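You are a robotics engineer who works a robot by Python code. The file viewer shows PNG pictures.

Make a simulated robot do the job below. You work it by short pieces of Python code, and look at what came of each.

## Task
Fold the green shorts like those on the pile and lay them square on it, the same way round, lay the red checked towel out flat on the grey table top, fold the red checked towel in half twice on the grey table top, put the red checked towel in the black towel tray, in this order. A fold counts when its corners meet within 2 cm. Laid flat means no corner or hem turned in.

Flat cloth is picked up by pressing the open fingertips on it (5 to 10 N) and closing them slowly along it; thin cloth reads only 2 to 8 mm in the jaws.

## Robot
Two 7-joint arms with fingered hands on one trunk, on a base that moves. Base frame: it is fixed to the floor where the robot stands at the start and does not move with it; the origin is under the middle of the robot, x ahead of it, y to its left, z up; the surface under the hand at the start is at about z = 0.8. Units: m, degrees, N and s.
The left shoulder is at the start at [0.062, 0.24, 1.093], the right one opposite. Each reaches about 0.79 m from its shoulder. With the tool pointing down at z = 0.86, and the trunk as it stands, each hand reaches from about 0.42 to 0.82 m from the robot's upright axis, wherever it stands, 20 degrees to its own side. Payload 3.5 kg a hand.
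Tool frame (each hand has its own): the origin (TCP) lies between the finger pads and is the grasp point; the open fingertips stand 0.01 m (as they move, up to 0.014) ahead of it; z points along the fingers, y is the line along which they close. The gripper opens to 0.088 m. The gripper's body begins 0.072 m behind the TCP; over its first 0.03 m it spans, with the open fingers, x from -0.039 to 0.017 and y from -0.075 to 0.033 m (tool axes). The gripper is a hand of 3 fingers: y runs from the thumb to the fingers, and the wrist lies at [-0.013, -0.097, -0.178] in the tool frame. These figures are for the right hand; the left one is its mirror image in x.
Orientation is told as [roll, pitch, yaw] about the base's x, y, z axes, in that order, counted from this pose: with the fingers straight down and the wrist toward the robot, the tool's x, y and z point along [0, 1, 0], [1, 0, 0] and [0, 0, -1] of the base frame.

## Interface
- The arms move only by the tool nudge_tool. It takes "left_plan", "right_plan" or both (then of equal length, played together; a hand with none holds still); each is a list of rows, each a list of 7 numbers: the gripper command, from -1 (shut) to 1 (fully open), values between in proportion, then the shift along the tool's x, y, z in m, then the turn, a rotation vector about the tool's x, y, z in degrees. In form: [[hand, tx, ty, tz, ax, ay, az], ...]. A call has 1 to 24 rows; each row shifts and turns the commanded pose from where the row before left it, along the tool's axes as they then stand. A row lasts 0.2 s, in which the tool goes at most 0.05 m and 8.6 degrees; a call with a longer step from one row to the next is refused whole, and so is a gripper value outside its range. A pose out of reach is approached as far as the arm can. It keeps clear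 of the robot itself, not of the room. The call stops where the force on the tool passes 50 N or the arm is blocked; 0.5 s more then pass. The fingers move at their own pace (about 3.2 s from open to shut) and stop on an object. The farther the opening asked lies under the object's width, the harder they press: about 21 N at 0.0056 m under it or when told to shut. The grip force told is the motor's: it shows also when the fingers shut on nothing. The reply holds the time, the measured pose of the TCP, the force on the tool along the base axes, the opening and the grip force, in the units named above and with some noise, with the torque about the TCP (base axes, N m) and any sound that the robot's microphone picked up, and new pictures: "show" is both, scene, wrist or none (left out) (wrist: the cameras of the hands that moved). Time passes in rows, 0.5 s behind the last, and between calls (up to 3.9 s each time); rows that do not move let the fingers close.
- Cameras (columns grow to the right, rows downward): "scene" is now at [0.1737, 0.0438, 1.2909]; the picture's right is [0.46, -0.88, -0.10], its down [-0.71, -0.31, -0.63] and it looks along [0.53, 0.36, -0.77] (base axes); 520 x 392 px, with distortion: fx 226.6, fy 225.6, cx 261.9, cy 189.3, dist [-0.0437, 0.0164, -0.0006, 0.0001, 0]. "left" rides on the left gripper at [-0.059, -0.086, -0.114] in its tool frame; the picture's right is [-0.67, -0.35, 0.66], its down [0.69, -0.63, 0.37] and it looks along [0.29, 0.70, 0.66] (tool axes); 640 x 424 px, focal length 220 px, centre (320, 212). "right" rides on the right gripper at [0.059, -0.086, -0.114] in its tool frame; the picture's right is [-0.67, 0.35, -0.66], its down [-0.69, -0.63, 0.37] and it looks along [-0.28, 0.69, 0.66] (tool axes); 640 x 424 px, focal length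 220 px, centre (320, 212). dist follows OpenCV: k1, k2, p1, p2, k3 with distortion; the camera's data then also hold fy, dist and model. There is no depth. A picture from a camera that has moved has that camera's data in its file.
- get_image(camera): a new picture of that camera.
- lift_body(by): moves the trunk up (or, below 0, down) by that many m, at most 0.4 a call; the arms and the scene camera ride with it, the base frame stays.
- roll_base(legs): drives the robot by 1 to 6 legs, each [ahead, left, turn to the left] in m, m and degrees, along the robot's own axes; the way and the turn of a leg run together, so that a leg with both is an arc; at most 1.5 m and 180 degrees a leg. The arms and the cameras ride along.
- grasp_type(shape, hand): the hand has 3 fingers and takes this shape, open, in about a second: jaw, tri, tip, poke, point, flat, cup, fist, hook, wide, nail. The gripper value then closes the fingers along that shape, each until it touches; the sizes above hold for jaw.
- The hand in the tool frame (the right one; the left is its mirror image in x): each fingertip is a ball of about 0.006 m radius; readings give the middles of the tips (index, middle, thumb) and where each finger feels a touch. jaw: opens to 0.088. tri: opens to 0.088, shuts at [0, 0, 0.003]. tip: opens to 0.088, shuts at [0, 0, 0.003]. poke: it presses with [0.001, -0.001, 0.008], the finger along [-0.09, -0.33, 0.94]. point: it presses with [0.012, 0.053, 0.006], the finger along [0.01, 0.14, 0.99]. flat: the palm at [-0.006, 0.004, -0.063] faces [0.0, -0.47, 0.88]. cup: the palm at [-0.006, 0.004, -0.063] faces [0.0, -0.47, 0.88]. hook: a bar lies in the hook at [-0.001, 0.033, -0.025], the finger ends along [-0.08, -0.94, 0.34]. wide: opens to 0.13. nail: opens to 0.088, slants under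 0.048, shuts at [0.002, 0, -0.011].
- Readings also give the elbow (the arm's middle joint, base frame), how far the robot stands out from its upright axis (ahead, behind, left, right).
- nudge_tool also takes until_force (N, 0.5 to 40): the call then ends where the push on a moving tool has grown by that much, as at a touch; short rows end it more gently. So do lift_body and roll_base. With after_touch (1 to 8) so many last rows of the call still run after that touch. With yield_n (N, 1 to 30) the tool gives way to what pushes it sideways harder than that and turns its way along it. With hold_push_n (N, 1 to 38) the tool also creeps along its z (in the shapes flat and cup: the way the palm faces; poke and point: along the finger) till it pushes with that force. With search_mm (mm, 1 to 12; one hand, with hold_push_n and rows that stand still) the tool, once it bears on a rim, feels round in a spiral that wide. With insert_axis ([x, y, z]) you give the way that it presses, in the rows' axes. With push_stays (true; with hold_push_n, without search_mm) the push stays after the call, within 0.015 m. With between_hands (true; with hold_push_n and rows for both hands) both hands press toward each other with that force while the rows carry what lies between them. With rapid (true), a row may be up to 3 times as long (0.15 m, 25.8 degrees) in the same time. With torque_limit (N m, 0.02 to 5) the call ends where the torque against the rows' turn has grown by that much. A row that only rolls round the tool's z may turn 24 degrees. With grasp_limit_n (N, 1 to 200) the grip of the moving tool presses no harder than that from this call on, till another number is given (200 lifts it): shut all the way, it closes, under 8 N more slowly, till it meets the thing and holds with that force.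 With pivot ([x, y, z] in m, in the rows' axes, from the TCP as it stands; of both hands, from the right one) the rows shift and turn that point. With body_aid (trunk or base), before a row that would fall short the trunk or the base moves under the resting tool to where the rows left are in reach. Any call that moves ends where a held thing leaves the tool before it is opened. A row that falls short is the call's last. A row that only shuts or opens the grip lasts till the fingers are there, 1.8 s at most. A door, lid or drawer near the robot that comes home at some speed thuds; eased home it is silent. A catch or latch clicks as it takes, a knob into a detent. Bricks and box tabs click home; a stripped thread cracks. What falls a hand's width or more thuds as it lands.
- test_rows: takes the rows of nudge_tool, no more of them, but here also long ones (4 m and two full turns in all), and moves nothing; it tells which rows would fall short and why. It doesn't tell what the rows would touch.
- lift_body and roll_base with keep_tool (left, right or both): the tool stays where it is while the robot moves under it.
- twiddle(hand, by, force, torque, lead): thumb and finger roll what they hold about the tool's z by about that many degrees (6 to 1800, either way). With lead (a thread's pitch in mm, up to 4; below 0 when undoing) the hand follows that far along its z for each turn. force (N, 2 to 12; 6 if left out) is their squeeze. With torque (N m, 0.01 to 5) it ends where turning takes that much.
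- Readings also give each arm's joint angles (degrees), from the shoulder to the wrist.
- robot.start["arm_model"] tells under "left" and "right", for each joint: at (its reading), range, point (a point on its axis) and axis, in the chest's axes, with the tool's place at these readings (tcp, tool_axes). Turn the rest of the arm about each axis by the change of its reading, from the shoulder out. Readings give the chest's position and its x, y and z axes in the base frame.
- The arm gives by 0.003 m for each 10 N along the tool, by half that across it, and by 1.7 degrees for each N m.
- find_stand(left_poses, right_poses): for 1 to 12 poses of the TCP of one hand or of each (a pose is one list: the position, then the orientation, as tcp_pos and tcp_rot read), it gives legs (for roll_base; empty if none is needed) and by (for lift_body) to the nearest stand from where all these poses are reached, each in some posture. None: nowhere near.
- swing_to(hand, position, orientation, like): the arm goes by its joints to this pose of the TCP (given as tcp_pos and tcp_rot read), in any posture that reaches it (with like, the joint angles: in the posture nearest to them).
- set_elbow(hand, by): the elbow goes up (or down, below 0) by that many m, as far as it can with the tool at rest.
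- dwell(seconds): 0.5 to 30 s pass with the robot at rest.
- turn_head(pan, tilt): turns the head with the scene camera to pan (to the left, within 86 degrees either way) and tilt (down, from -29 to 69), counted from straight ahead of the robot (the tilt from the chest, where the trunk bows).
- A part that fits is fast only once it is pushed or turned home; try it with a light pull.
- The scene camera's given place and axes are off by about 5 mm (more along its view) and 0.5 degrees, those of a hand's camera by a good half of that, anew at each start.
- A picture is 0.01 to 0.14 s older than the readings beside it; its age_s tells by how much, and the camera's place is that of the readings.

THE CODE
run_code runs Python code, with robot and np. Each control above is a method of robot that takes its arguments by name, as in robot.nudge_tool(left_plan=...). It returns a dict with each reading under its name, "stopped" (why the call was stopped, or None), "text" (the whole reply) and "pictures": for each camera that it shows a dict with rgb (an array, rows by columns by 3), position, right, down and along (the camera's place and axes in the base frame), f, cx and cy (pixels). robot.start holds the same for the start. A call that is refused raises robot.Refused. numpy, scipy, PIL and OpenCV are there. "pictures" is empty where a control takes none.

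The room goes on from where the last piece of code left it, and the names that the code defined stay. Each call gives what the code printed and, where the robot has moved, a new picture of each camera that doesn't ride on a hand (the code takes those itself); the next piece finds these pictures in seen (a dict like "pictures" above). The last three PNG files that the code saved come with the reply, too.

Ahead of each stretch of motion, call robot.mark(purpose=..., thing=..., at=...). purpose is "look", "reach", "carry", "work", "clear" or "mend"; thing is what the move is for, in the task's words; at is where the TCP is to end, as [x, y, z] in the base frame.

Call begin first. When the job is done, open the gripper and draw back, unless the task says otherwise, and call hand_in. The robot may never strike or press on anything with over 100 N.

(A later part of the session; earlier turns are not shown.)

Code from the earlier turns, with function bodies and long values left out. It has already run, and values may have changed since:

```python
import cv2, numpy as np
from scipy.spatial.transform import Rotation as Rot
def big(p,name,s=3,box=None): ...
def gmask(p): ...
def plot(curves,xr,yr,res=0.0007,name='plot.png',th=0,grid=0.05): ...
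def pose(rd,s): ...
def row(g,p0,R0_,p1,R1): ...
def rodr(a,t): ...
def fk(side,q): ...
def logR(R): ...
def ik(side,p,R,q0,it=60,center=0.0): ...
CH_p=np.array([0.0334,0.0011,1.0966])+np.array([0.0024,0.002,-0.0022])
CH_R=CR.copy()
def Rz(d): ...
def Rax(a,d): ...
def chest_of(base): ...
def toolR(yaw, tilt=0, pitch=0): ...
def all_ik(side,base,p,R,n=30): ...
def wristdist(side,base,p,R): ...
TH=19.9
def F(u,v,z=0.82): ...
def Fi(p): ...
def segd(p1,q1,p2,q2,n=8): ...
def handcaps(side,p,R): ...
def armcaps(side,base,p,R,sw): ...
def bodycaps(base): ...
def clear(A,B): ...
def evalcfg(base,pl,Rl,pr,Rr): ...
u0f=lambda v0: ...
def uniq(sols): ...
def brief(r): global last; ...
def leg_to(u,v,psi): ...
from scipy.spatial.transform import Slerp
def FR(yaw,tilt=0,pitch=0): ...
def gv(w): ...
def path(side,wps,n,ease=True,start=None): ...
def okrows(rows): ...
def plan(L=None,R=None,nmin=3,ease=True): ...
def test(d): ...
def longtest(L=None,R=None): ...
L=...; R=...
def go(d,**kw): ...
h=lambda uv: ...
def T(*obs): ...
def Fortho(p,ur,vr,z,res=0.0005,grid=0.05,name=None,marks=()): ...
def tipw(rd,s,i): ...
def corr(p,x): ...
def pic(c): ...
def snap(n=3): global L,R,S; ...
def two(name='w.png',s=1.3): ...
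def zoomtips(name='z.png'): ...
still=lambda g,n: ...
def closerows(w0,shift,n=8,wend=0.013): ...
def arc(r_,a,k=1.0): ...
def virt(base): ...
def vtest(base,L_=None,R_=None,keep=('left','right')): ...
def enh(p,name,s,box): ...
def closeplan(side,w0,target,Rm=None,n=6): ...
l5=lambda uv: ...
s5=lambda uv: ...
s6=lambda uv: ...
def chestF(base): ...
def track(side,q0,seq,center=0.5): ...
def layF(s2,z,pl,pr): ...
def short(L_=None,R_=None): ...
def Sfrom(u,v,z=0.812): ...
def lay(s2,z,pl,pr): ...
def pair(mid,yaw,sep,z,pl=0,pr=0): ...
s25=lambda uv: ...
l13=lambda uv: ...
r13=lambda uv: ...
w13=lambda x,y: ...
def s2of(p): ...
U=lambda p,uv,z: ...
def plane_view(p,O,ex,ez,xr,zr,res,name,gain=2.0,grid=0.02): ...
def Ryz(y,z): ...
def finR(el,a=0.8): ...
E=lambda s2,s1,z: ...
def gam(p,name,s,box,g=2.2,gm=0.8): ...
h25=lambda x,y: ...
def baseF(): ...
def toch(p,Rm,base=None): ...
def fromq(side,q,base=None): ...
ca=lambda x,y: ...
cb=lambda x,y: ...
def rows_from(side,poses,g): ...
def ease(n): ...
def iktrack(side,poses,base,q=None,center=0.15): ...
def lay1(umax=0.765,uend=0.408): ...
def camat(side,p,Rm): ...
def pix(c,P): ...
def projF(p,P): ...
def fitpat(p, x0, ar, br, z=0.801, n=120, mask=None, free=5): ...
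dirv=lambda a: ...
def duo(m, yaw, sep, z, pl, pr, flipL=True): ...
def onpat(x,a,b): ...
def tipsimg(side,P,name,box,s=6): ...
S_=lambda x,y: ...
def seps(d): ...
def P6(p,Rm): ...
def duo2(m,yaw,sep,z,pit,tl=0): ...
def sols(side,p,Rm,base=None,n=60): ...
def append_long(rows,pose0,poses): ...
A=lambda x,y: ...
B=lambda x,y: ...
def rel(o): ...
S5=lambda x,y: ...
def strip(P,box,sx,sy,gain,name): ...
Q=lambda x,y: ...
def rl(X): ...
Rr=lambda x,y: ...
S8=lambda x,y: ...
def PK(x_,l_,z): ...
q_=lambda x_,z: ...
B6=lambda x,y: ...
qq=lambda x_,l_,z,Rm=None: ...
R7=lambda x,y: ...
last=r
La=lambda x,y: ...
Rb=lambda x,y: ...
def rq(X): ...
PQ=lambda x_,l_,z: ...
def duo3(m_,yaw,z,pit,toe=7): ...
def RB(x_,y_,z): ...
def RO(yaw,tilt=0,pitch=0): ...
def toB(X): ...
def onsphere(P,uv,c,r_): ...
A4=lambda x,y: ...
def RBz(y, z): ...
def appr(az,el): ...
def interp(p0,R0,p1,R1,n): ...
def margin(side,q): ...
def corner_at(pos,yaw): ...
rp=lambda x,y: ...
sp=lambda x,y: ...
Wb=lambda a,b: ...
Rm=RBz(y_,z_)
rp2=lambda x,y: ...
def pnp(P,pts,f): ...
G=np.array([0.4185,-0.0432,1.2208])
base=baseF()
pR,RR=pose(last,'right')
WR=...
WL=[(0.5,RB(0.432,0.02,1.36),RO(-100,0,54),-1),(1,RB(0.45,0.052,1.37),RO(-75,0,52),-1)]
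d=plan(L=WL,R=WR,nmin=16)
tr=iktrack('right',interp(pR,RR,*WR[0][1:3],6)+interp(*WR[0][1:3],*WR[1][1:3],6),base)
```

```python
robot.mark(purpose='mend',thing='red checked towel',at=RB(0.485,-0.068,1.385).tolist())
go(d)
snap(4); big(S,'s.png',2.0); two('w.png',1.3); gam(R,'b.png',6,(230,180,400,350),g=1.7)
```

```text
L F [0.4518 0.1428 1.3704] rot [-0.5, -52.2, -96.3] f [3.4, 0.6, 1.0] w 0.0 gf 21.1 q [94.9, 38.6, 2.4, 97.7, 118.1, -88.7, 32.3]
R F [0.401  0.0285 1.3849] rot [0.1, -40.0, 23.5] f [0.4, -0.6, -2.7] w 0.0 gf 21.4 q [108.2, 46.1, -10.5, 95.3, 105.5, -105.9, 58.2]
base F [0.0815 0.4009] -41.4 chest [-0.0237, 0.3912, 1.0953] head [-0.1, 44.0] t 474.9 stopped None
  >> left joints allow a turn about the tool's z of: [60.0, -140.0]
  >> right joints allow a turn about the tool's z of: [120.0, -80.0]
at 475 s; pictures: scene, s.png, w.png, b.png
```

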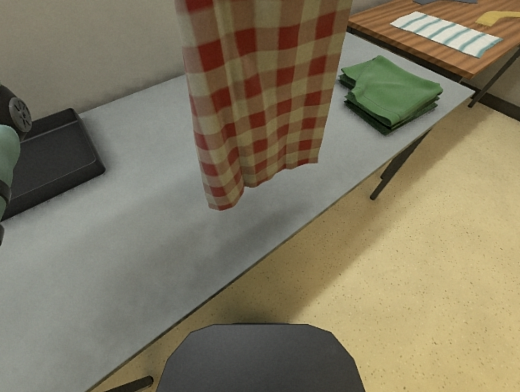

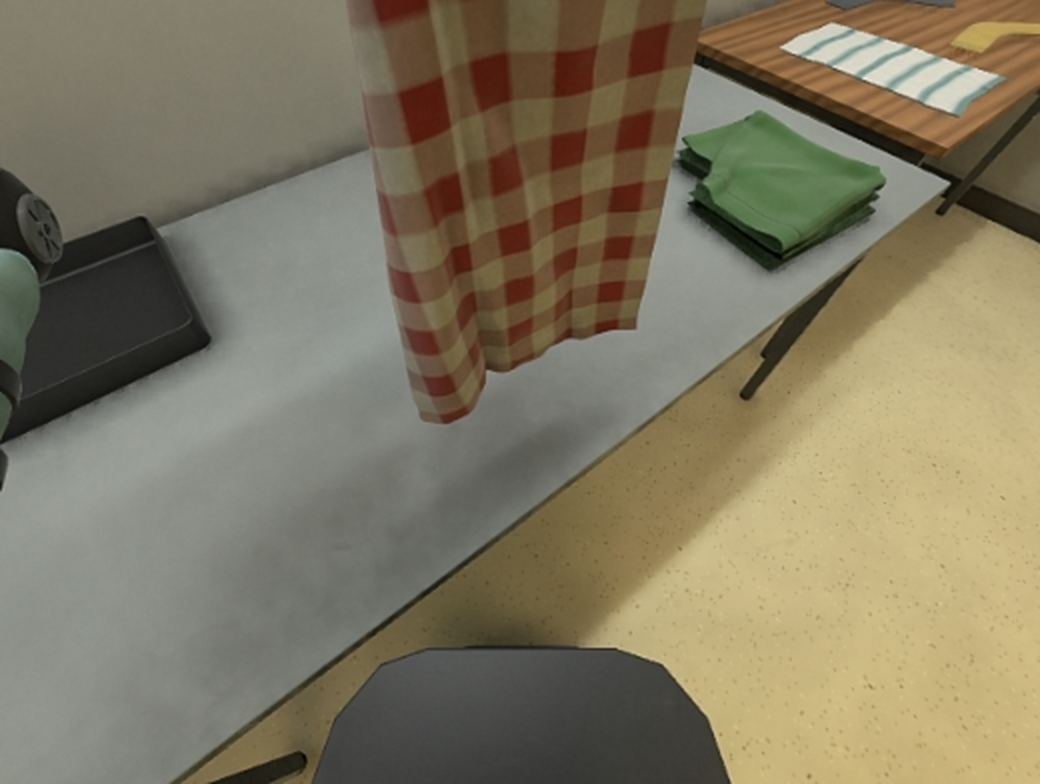

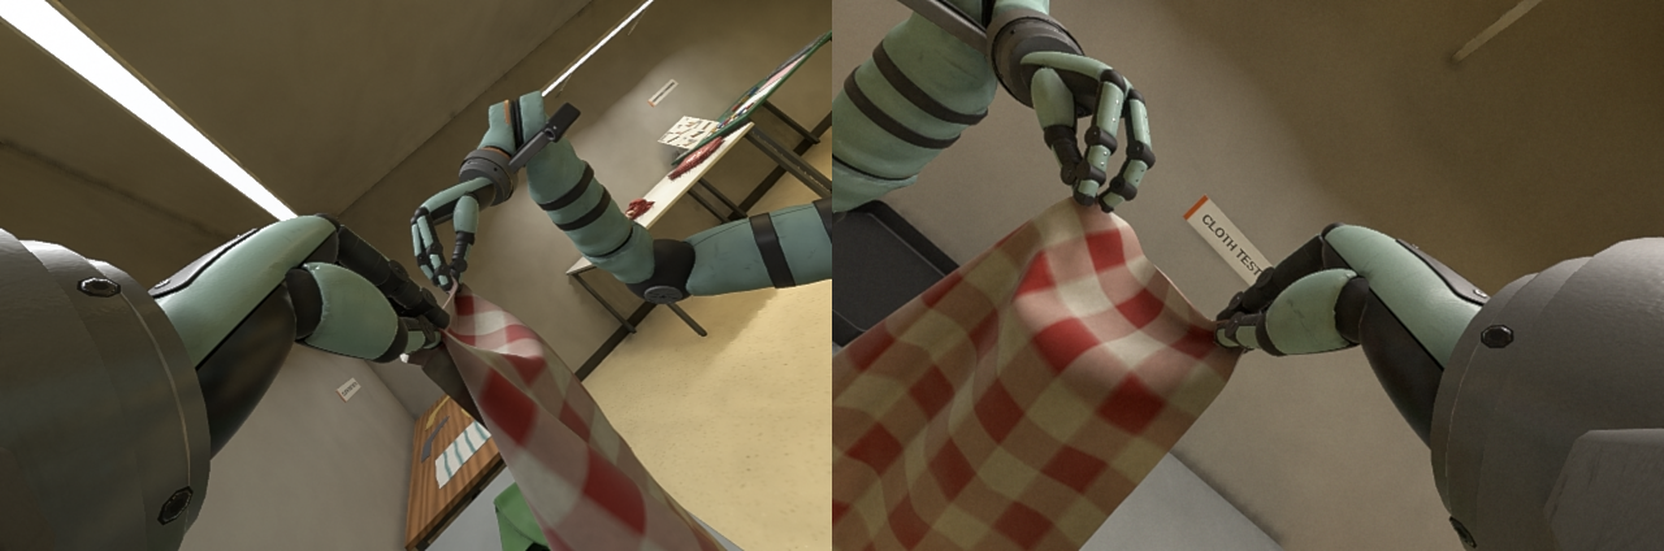

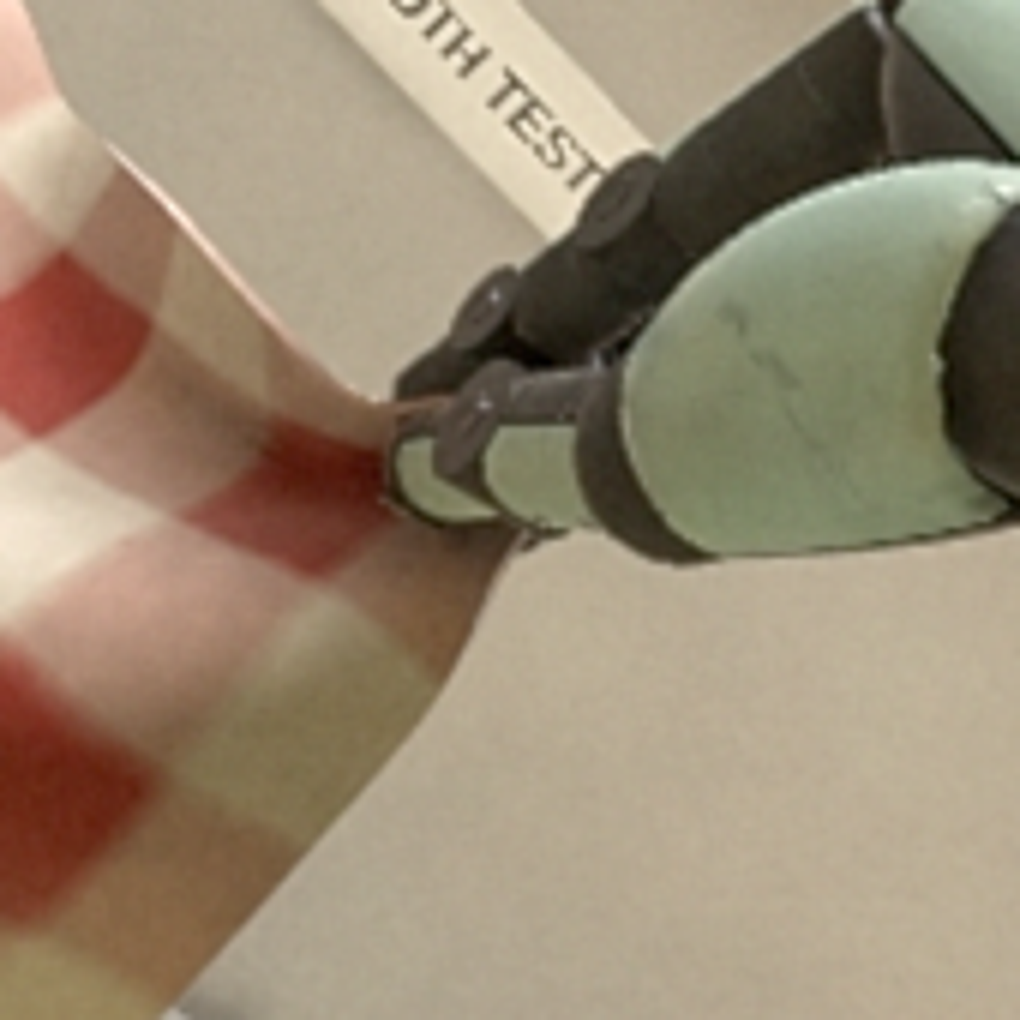

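```python
pL,RL=pose(last,'left')
A=(RB(0.468,0.0,1.275),RO(-72,0,58)); B=(RB(0.45,0.095,1.125),RO(-65,0,66))
rows=path('left',[(0.5,RB(0.458,0.04,1.315),RO(-74,0,55),-1),(1,*A,-1)],6)+[[gv(0.036),0,0,0,0,0,0]]
rows+=path('left',[(0.35,RB(0.455,0.065,1.26),RO(-70,0,60),gv(0.036)),(1,*B,gv(0.036))],9,start=A)
d={'left_plan':rows}; print(okrows(rows)); test(d)
robot.mark(purpose='mend',thing='red checked towel',at=B[0].tolist())
go(d)
snap(4); big(S,'s.png',2.4); two('w.png',1.3)
```

```text
True
16 rows: ['every row is in reach']
L F [0.4822 0.1744 1.1446] rot [2.0, -66.1, -88.2] f [4.0, 4.0, -0.9] w 0.0356 gf 0.1 q [43.4, 18.7, 15.1, 132.3, 101.5, -75.9, 8.9]
R F [0.4005 0.0289 1.3854] rot [0.0, -40.0, 23.5] f [0.4, -0.6, -1.9] w 0.0 gf 20.7 q [108.1, 46.1, -10.5, 95.3, 105.5, -105.8, 58.1]
base F [0.0813 0.4009] -41.4 chest [-0.0245, 0.3914, 1.0958] head [-0.1, 44.0] t 484.5 stopped stopped in row 16 (left hand): the arm was blocked (forearm on something outside); the commanded pose is now the measured one
  >> left joints allow a turn about the tool's z of: [260.0, -30.0]
  >> the left forearm leant on something, up to 49 N
  >> hardest press of base, trunk or arm so far: 49 N
  >> stops so far: 1
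  >> stopped in row 16 (left hand): the arm was blocked (forearm on something outside); the commanded pose is now the measured one
at 485 s; hardest press of base, trunk or arm so far: 49 N; pictures: scene, s.png, w.png
```

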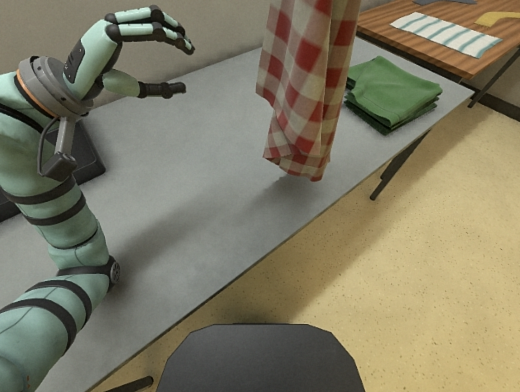

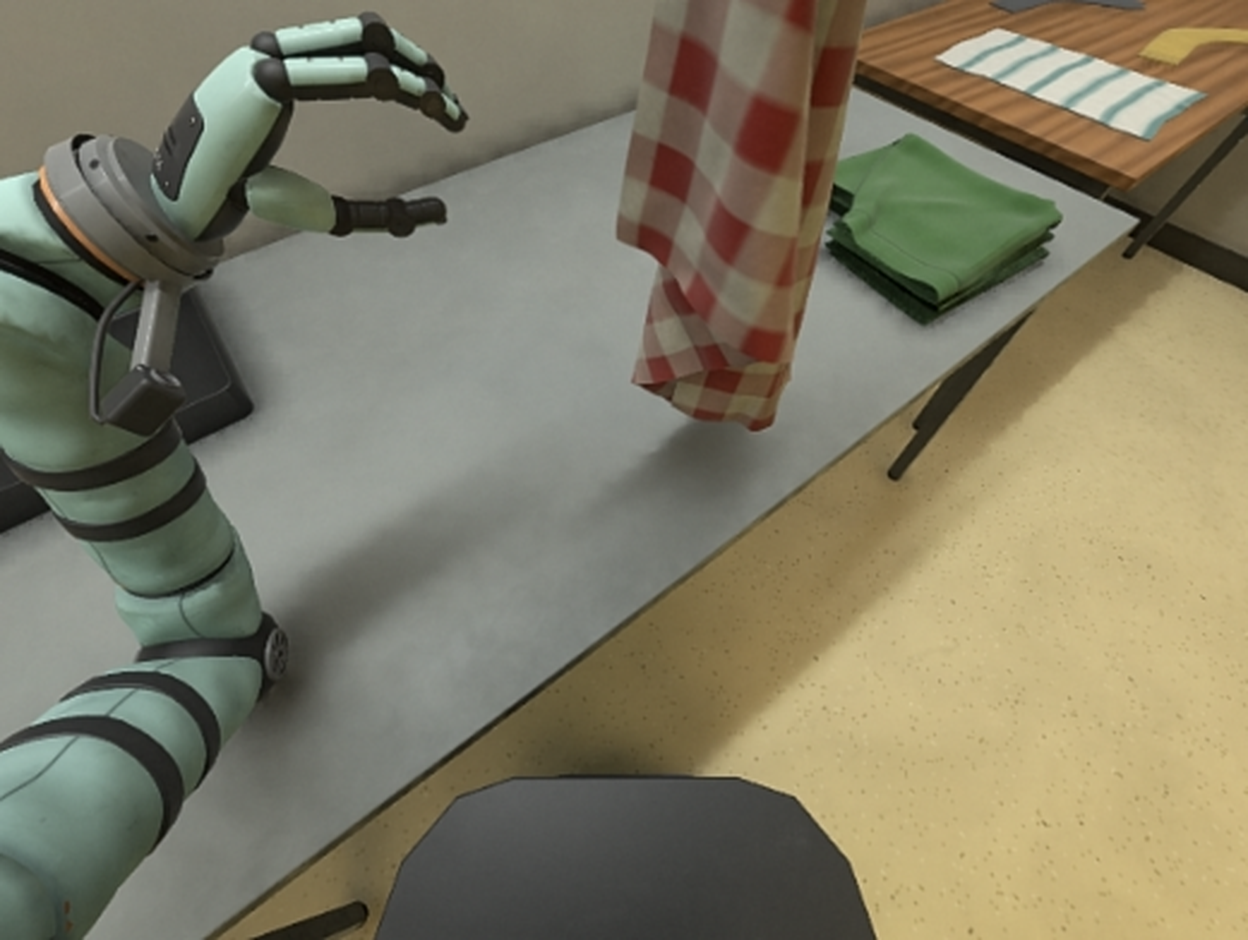

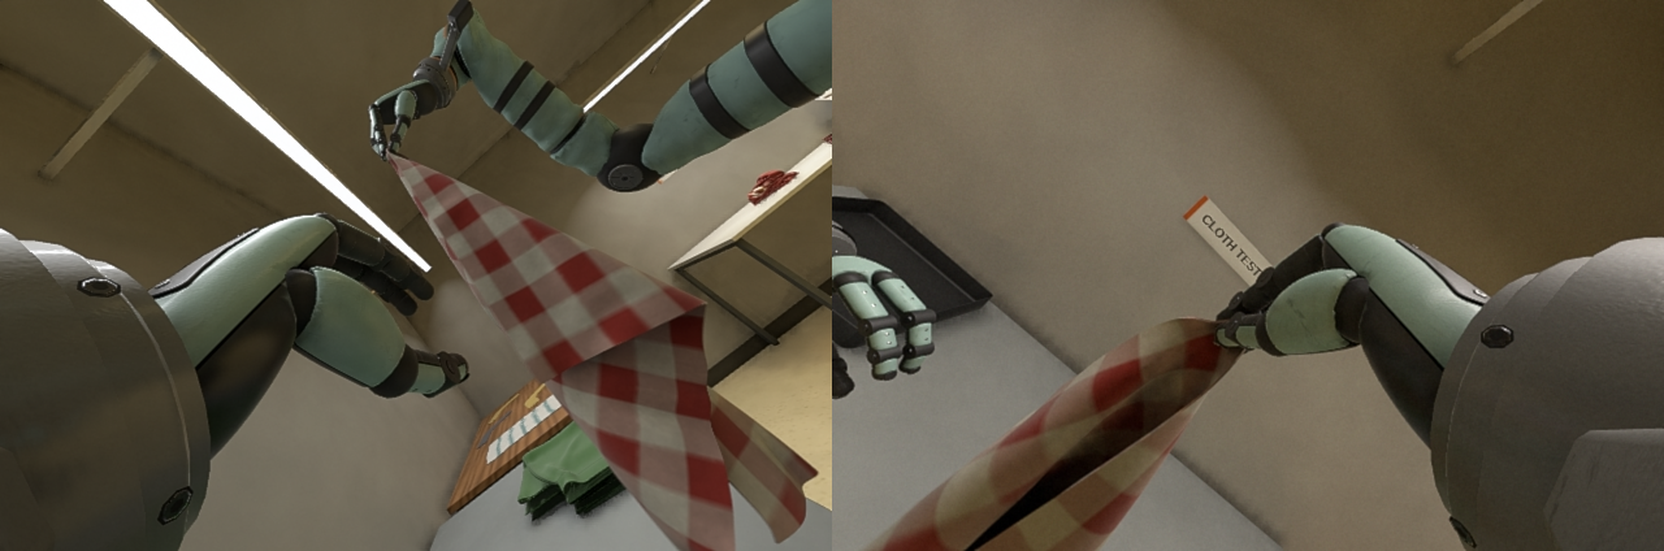

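```python
print(last['left_elbow'],toB(Fi(last['left_elbow'])))
robot.mark(purpose='mend',thing='grey table top',at=list(last['left_tcp_pos']))
r=robot.set_elbow(hand='left',by=0.16); brief(r); print(last['left_elbow'],toB(Fi(last['left_elbow'])))
snap(5); big(S,'s.png',2.4); gam(L,'b.png',4,(330,160,640,424),g=1.7)
```

```text
[0.308, 0.596, 0.863] [0.2722 0.313  0.863 ]
L F [0.4829 0.1748 1.1444] rot [1.9, -66.1, -88.0] f [1.3, 2.7, 0.4] w 0.0356 gf 0.0 q [42.3, 71.0, -13.0, 132.2, 113.7, -11.1, -18.2]
R F [0.4012 0.0293 1.3849] rot [0.0, -39.9, 23.5] f [0.6, -1.2, -2.0] w 0.0 gf 21.2 q [107.9, 46.0, -10.5, 95.3, 105.4, -105.8, 58.1]
base F [0.0815 0.4009] -41.4 chest [-0.0246, 0.3921, 1.0959] head [-0.1, 44.0] t 486.2 stopped None
  >> hardest press of base, trunk or arm so far: 49 N
  >> stops so far: 1
[0.33, 0.791, 1.022] [0.2211 0.5023 1.022 ]
at 487 s; hardest press of base, trunk or arm so far: 49 N; pictures: scene, s.png, b.png
```

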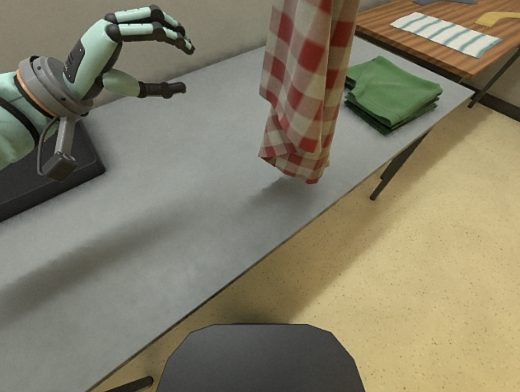

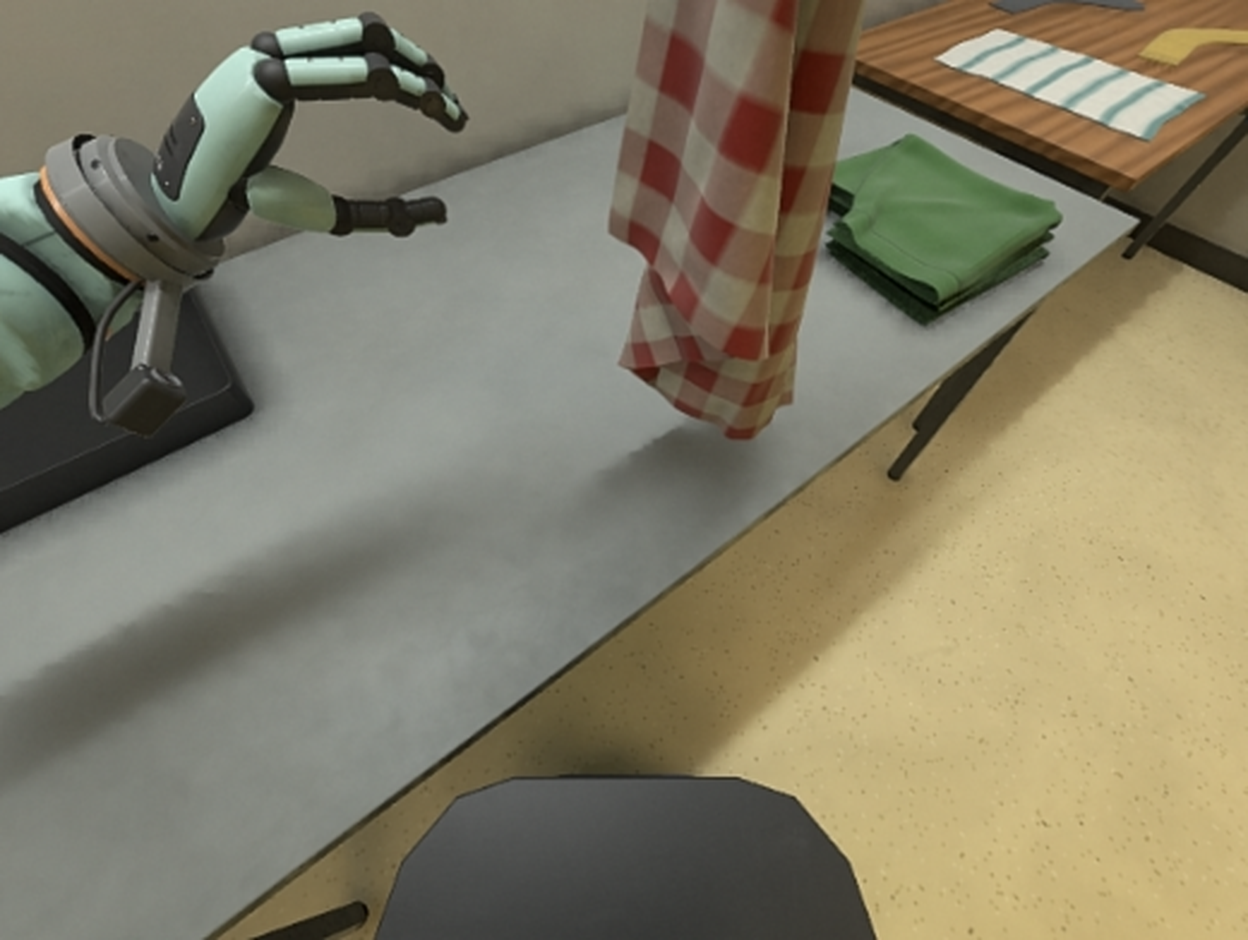

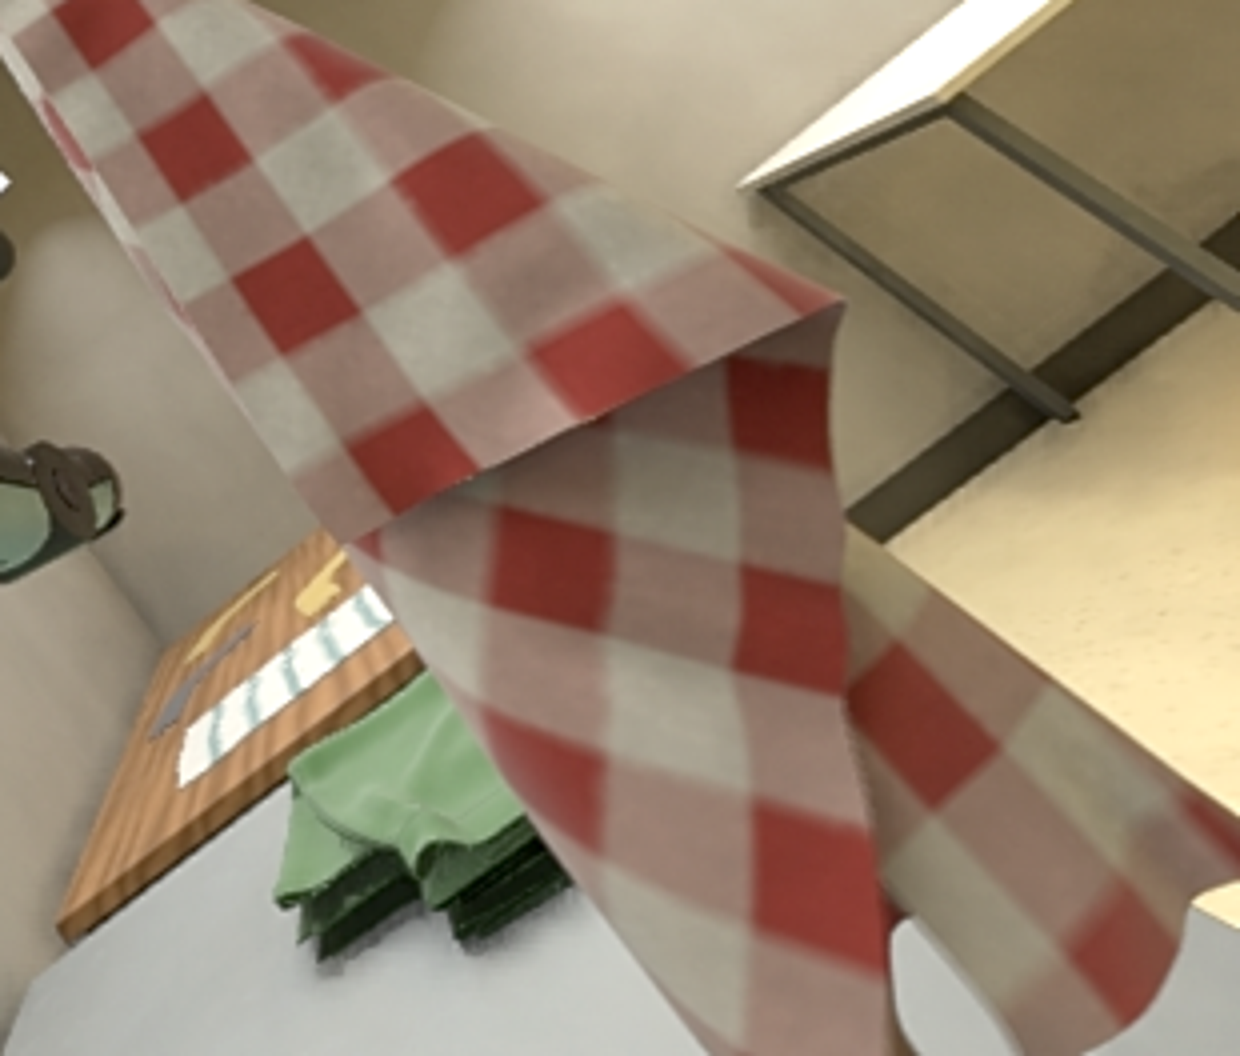

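```python
snap(6); gam(L,'a.png',7,(380,200,560,330),g=1.7); gam(S,'b.png',7,(235,30,365,190),g=1.5)
print([l for l in last['text'].split('\n') if l.startswith(('trunk','stands'))])
```

```text
['trunk travel left (down, up): [-0.176, 0.279]', 'stands out: [0.5, 0.26, 0.58, 0.41]']
at 490 s; hardest press of base, trunk or arm so far: 49 N; pictures: a.png, b.png
```

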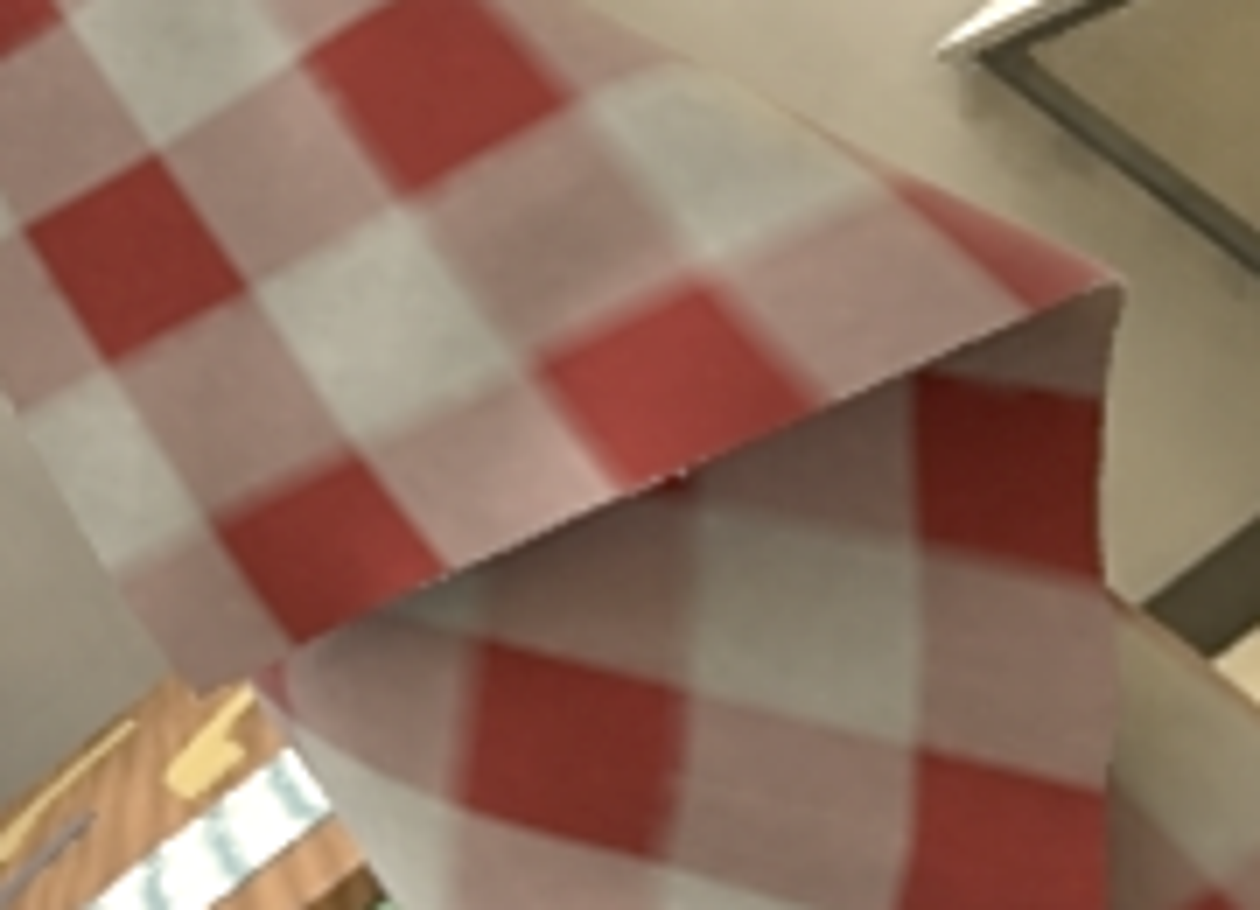

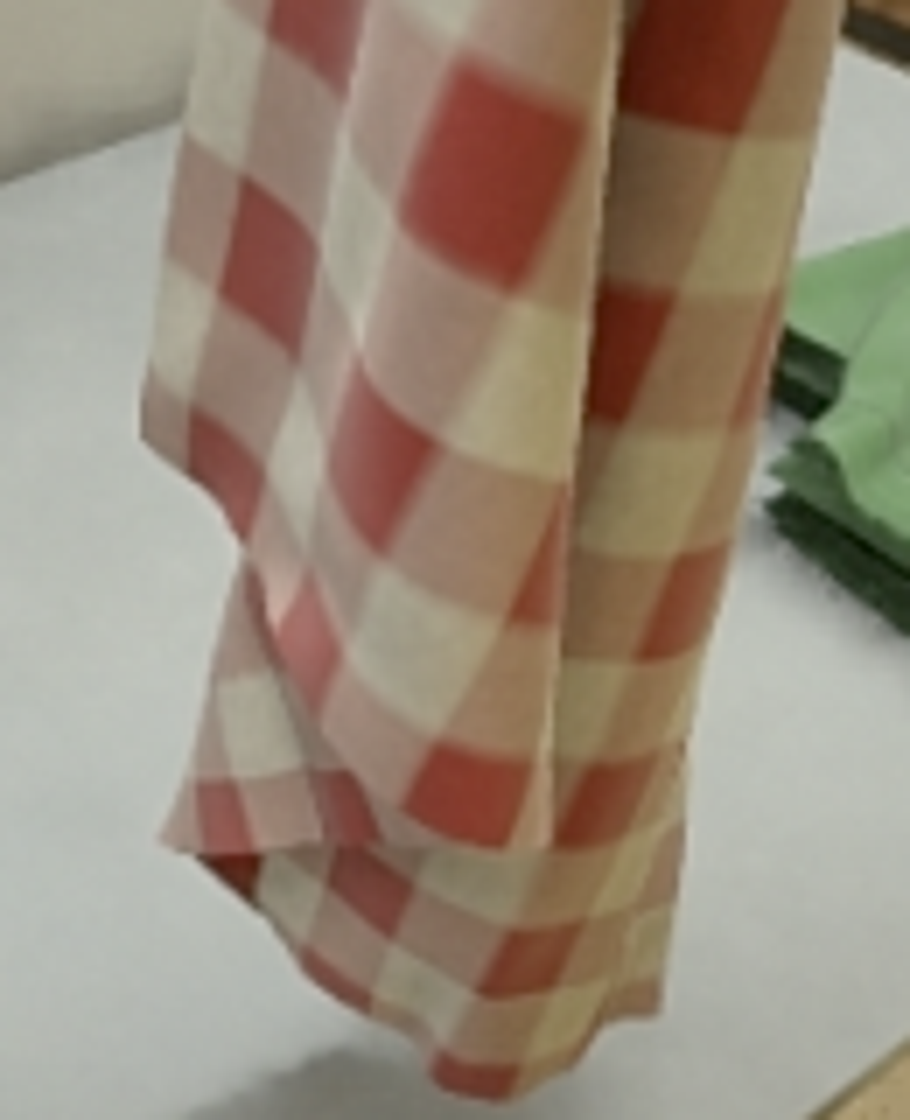

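```python
lp=lambda x,y:(380+x/7-0.5,200+y/7-0.5); sp=lambda x,y:(235+x/7-0.5,30+y/7-0.5)
for nm,a,b in [('tip',(197,697),(141,437)),('9,6',(210,520),(190,408)),('9,6.78',(297,645),(190,478)),('8,6',(358,450),(265,465)),('9,5',(112,365),(220,278)),('8,5',(250,288),(298,365)),('7,6',(530,362),(312,575)),('fold',(1122,285),(500,848))]:
    X,e=T((L,lp(*a)),(S,sp(*b))); print(nm,toB(X),e)
o=pnp(L,{(9,6):(210,520),(9,6.78):(297,645),(8,6):(358,450),(9,5):(112,365),(8,5):(250,288),(9.63,6.78):(197,697),(8,6.78):(450,573),(9,4):(22,230),(8,4):(160,150),(9.63,6):(118,585),(9.63,5):(18,418)},lp)
for e,W,M in o: print(e,toB(Fi(W(9.63,6.78))),toB(Fi(W(9,6))),M.T)
o2=pnp(L,{(0,0):(478,635),(1,0):(690,690),(0,1):(465,803),(1,1):(672,858),(2,0):(918,748),(2,-1):(920,548),(1,-1):(700,505),(2,-2):(915,372)},lp)
for e,W,M in o2: print('behind',e,toB(Fi(W(0,0))),toB(Fi(W(-1,0))),toB(Fi(W(2,-1))),M.T)
```

```text
tip [0.5006 0.0107 1.0792] [0.0002, 0.0002]
9,6 [0.4863 0.     1.0954] [0.0004, 0.0004]
9,6.78 [ 0.4898 -0.0001  1.0763] [0.0002, 0.0002]
8,6 [ 0.4711 -0.0155  1.0911] [0.0007, 0.0007]
9,5 [ 0.4862 -0.0062  1.1213] [0.0012, 0.0012]
8,5 [ 0.4674 -0.0204  1.1161] [0.0002, 0.0002]
7,6 [ 0.4463 -0.024   1.0855] [0.0012, 0.0012]
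fold [ 0.4035 -0.0624  1.0513] [0.0001, 0.0001]
0.671615468025237 [0.4967 0.0166 1.0793] [0.4853 0.0018 1.0955] [[ 0.59  0.79  0.18]
 [ 0.12  0.13 -0.98]
 [-0.8   0.6  -0.01]]
0.8140178133144836 [0.5061 0.0043 1.0788] [ 0.4887 -0.0019  1.0952] [[ 0.95  0.27  0.16]
 [ 0.14  0.1  -0.99]
 [-0.28  0.96  0.06]]
behind 0.871851295746245 [ 0.4831 -0.0264  1.0612] [ 0.4976 -0.0202  1.0803] [ 0.4431 -0.0558  1.0371] [[-0.59 -0.25 -0.77]
 [ 0.45  0.69 -0.56]
 [ 0.68 -0.67 -0.3 ]]
behind 1.038825337269186 [ 0.4901 -0.0364  1.0579] [ 0.5077 -0.0363  1.0752] [ 0.4381 -0.0429  1.0404] [[-0.71 -0.   -0.7 ]
 [ 0.68  0.25 -0.69]
 [ 0.18 -0.97 -0.18]]
at 490 s; hardest press of base, trunk or arm so far: 49 N; pictures: none, as the robot has not moved
```

```python
print(CH_p,CH_R.round(3))
robot.mark(purpose='mend',thing='red checked towel',at=(np.array(last['right_tcp_pos'])+[0,0,0.10]).tolist())
r=robot.lift_body(by=0.10); brief(r)
print([l for l in last['text'].split('\n') if l.startswith(('trunk','chest','left_elbow','right_elbow'))])
print(toB(Fi(last['chest position'])),toB(Fi(last['left_tcp_pos'])),toB(Fi(last['right_tcp_pos'])))
```

```text
[0.0358 0.0031 1.0944] [[ 0.979  0.     0.205]
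 [-0.     1.     0.002]
 [-0.205 -0.002  0.979]]
L F [0.4834 0.1741 1.2431] rot [1.6, -66.2, -87.9] f [3.7, 3.7, 0.1] w 0.0356 gf 0.2 q [37.2, 52.3, -9.0, 123.9, 110.3, -29.8, -14.8]
R F [0.4022 0.028  1.4834] rot [0.3, -39.7, 23.4] f [-0.7, -0.2, -1.7] w 0.0 gf 21.2 q [105.0, 56.4, -29.6, 90.5, 107.6, -81.1, 45.8]
base F [0.0815 0.4009] -41.4 chest [-0.0577, 0.4049, 1.1999] head [-0.1, 44.0] t 491.9 stopped None
  >> hardest press of base, trunk or arm so far: 49 N
  >> stops so far: 1
['left_elbow: [0.306, 0.75, 1.063]', 'right_elbow: [0.078, -0.056, 1.336]', 'trunk travel left (down, up): [-0.276, 0.179]', 'chest position: [-0.0577, 0.4049, 1.1999]', 'chest axes: [[0.9261, -0.3667, -0.089], [0.3682, 0.9298, -0.0002], [0.0828, -0.0326, 0.996]]']
[0.0019 0.001  1.1999] [0.4514 0.0957 1.2431] [ 0.4872 -0.0677  1.4834]
at 492 s; hardest press of base, trunk or arm so far: 49 N; pictures: scene
```

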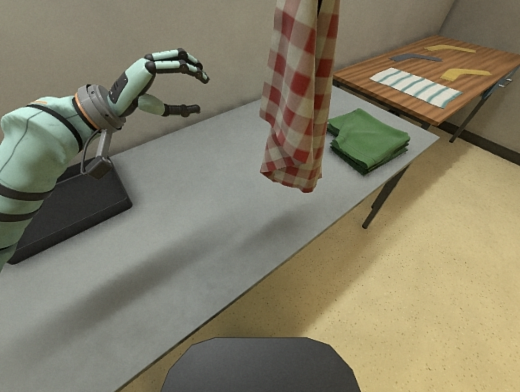

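```python
CH_p0,CH_R0=CH_p.copy(),CH_R.copy()
def upch():
    global CH_p,CH_R
    CH_p=toB(Fi(last['chest position'])); CH_R=Rz(-baseF()[2]-TH)@np.array(last['chest axes']).T
upch(); print(CH_p,CH_R.round(3))
for s in ('left','right'): print(np.round(fromq(s,np.array(last[s+'_joint angles']))[0]-last[s+'_tcp_pos'],4))
def elb(side,q,base=None):
    cp_,cr=chest_of(base or baseF()); return cr@fk(side,q)[2][3]+cp_
def poses_of(side,rows):
    p,Rm=pose(last,side); out=[]
    for r_ in rows:
        p=p+Rm@np.array(r_[1:4]); Rm=Rm@Rot.from_rotvec(np.radians(r_[4:7])).as_matrix(); out.append((p,Rm))
    return out
def chk(d,base=None):
    for k,rows in d.items():
        s=k[:-5]; tr=iktrack(s,poses_of(s,rows),base or baseF(),center=0.05); E=np.array([elb(s,t[0],base) for t in tr])
        print(s,'ikerr',max(t[1] for t in tr),'margin',min(margin(s,t[0]) for t in tr),'min elbow z',E[:,2].min().round(3),'end q',tr[-1][0].astype(int).tolist(),'end elbow F',E[-1].round(2))
tipoff=np.array([0.5006,0.0107,1.0792])-np.array([0.4852,-0.068,1.385])
pos=np.array([0.47,-0.04,1.48]); tip=pos+Rz(35)@tipoff; print(tip)
z_,y_=appr(-97,25); y_=-y_; RmL=RBz(y_,z_); print(y_)
pre=tip+np.array([0,-0.015,0.015])-0.085*z_
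d=plan(L=[(1,RB(*pre),RmL,gv(0.032))],R=[(1,RB(*pos),RO(80,0,42),-1)],nmin=12); test(d); chk(d); print(pre,pix(camat('left',RB(*pre),RmL),RB(*tip)))
```

```text
[0.0019 0.001  1.1999] [[ 0.996  0.002  0.089]
 [-0.002  1.     0.   ]
 [-0.089 -0.     0.996]]
[-0.0034 -0.0005  0.0021]
[-0.004  -0.001   0.0024]
[0.4375 0.0333 1.1742]
[ 0.9925 -0.1219 -0.    ]
16 rows: ['every row is in reach']
left ikerr 0.0 margin 21.0 min elbow z 0.949 end q [17, 31, -11, 118, 120, -29, 49] end elbow F [0.44 0.6  0.95]
right ikerr 0.0 margin 34.0 min elbow z 1.29 end q [99, 36, -7, 71, 130, -97, 17] end elbow F [ 0.14 -0.06  1.29]
[0.4469 0.0948 1.1533] (array([370., 279.]), 0.209)
at 496 s; hardest press of base, trunk or arm so far: 49 N; pictures: scene
```

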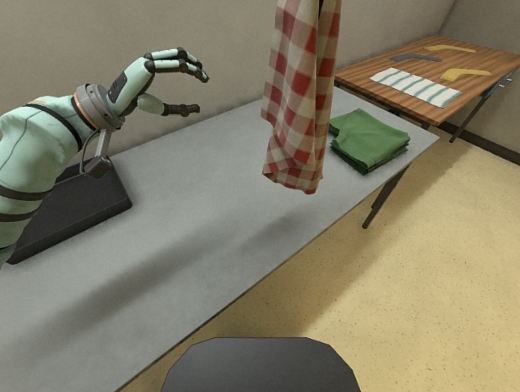

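```python
robot.mark(purpose='reach',thing='red checked towel',at=RB(*(tip+np.array([0,-0.015,0.015]))).tolist())
go(d); print(last['left_elbow'])
snap(4); big(S,'s.png',2.4); gam(L,'b.png',2,(0,0,640,424),g=1.6)
```

```text
L F [0.4791 0.177  1.1552] rot [-115.0, 0.2, -28.5] f [2.9, 3.4, -3.7] w 0.032 gf 0.2 q [20.5, 43.3, -20.2, 119.7, 142.7, -15.6, 25.6]
R F [0.4058 0.0602 1.4813] rot [-0.6, -42.1, 58.8] f [1.5, -0.1, -2.3] w 0.0 gf 20.9 q [100.3, 43.6, -17.3, 72.5, 137.0, -88.0, 11.6]
base F [0.0815 0.4009] -41.4 chest [-0.0578, 0.4051, 1.2] head [-0.1, 44.0] t 500.0 stopped None
  >> left joints allow a turn about the tool's z of: [80.0, -110.0]
  >> right joints allow a turn about the tool's z of: [140.0, -50.0]
  >> hardest press of base, trunk or arm so far: 49 N
  >> stops so far: 1
[0.238, 0.751, 0.988]
at 500 s; hardest press of base, trunk or arm so far: 49 N; pictures: scene, s.png, b.png
```

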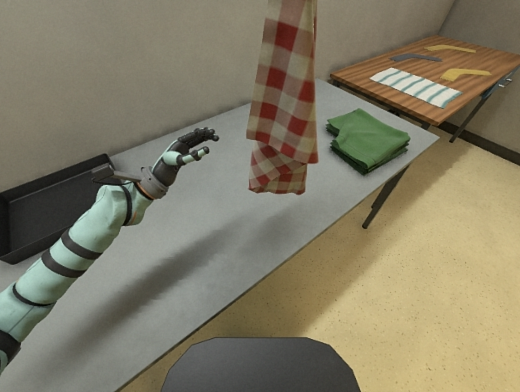

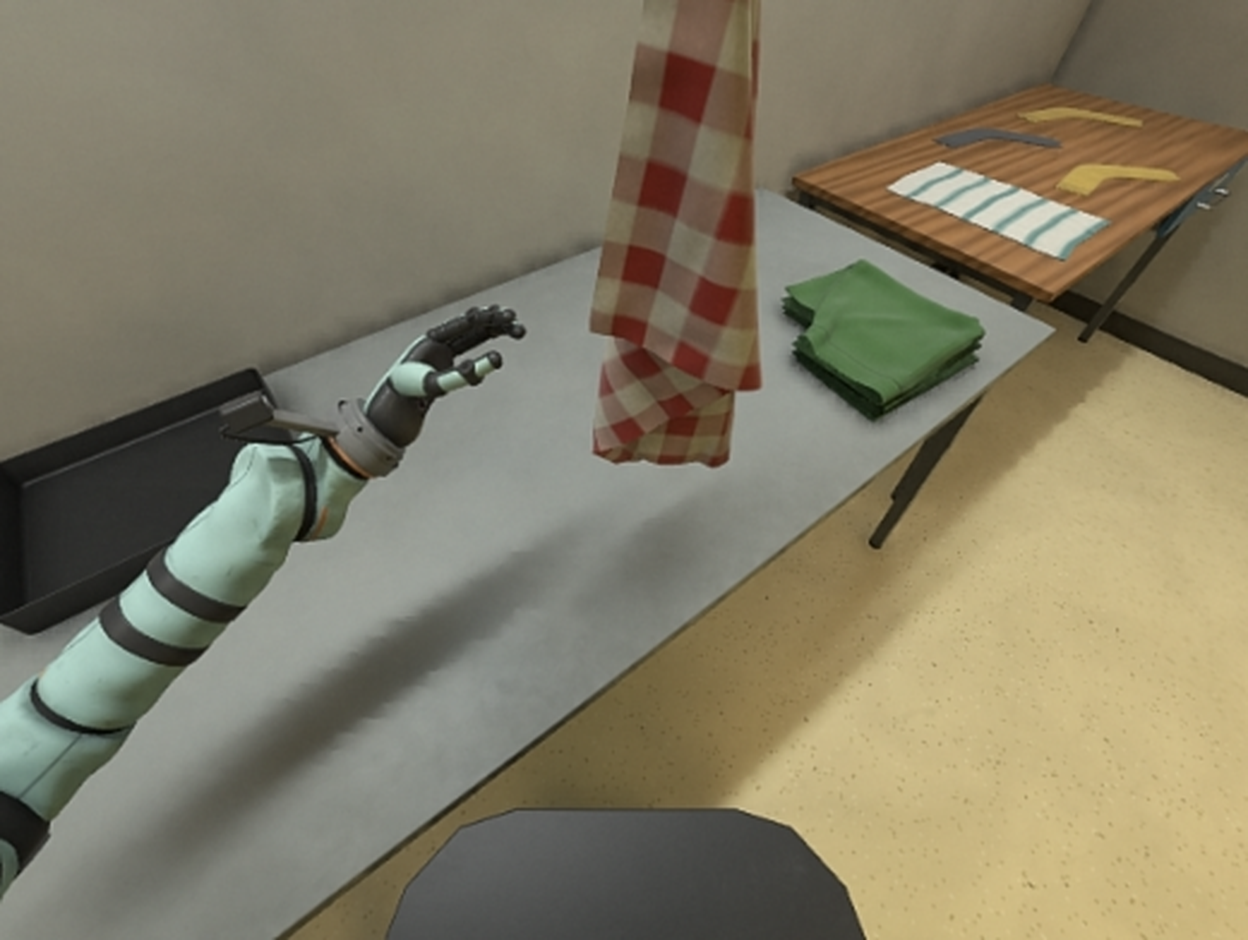

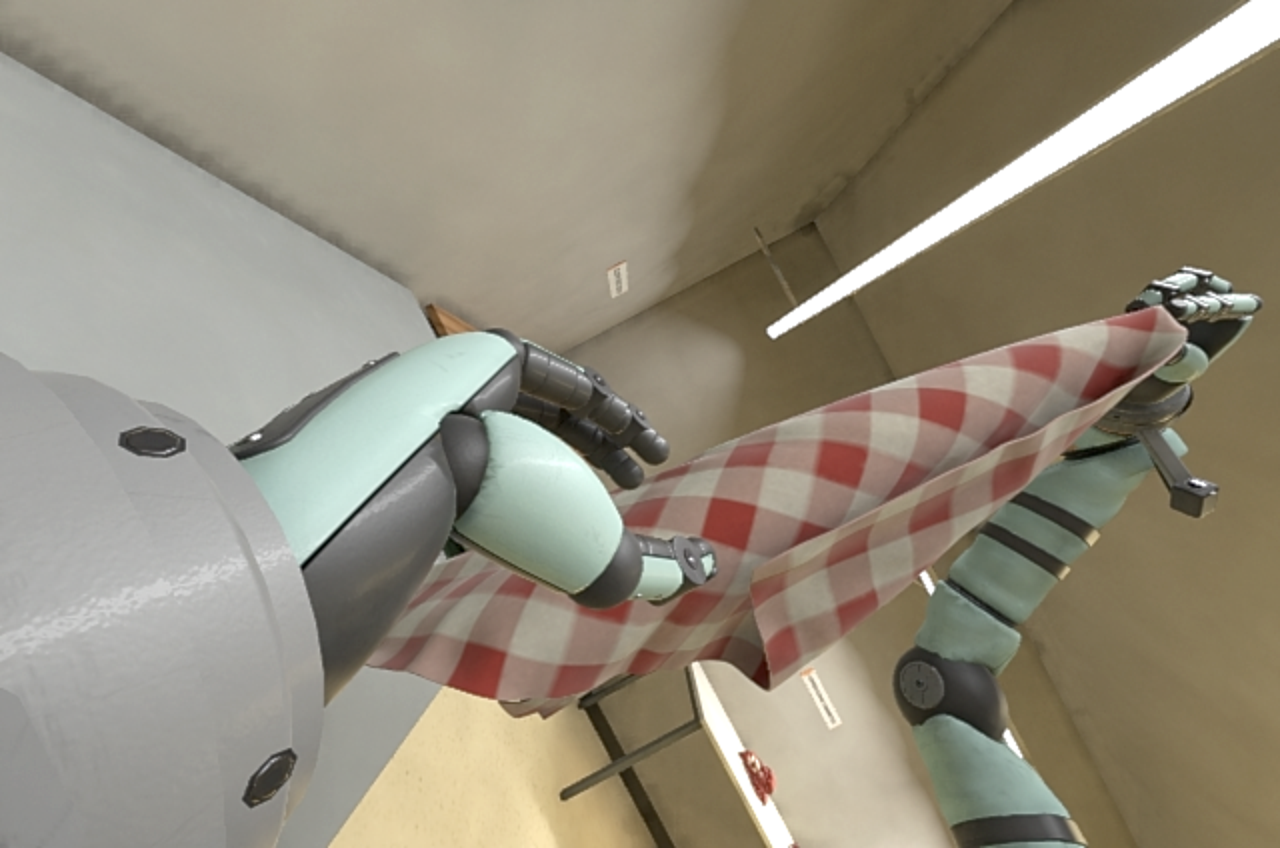

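```python
snap(6); gam(L,'a.png',10,(340,240,450,350),g=1.7); gam(S,'b.png',10,(230,80,330,180),g=1.5)
```

```text
at 501 s; hardest press of base, trunk or arm so far: 49 N; pictures: a.png, b.png
```

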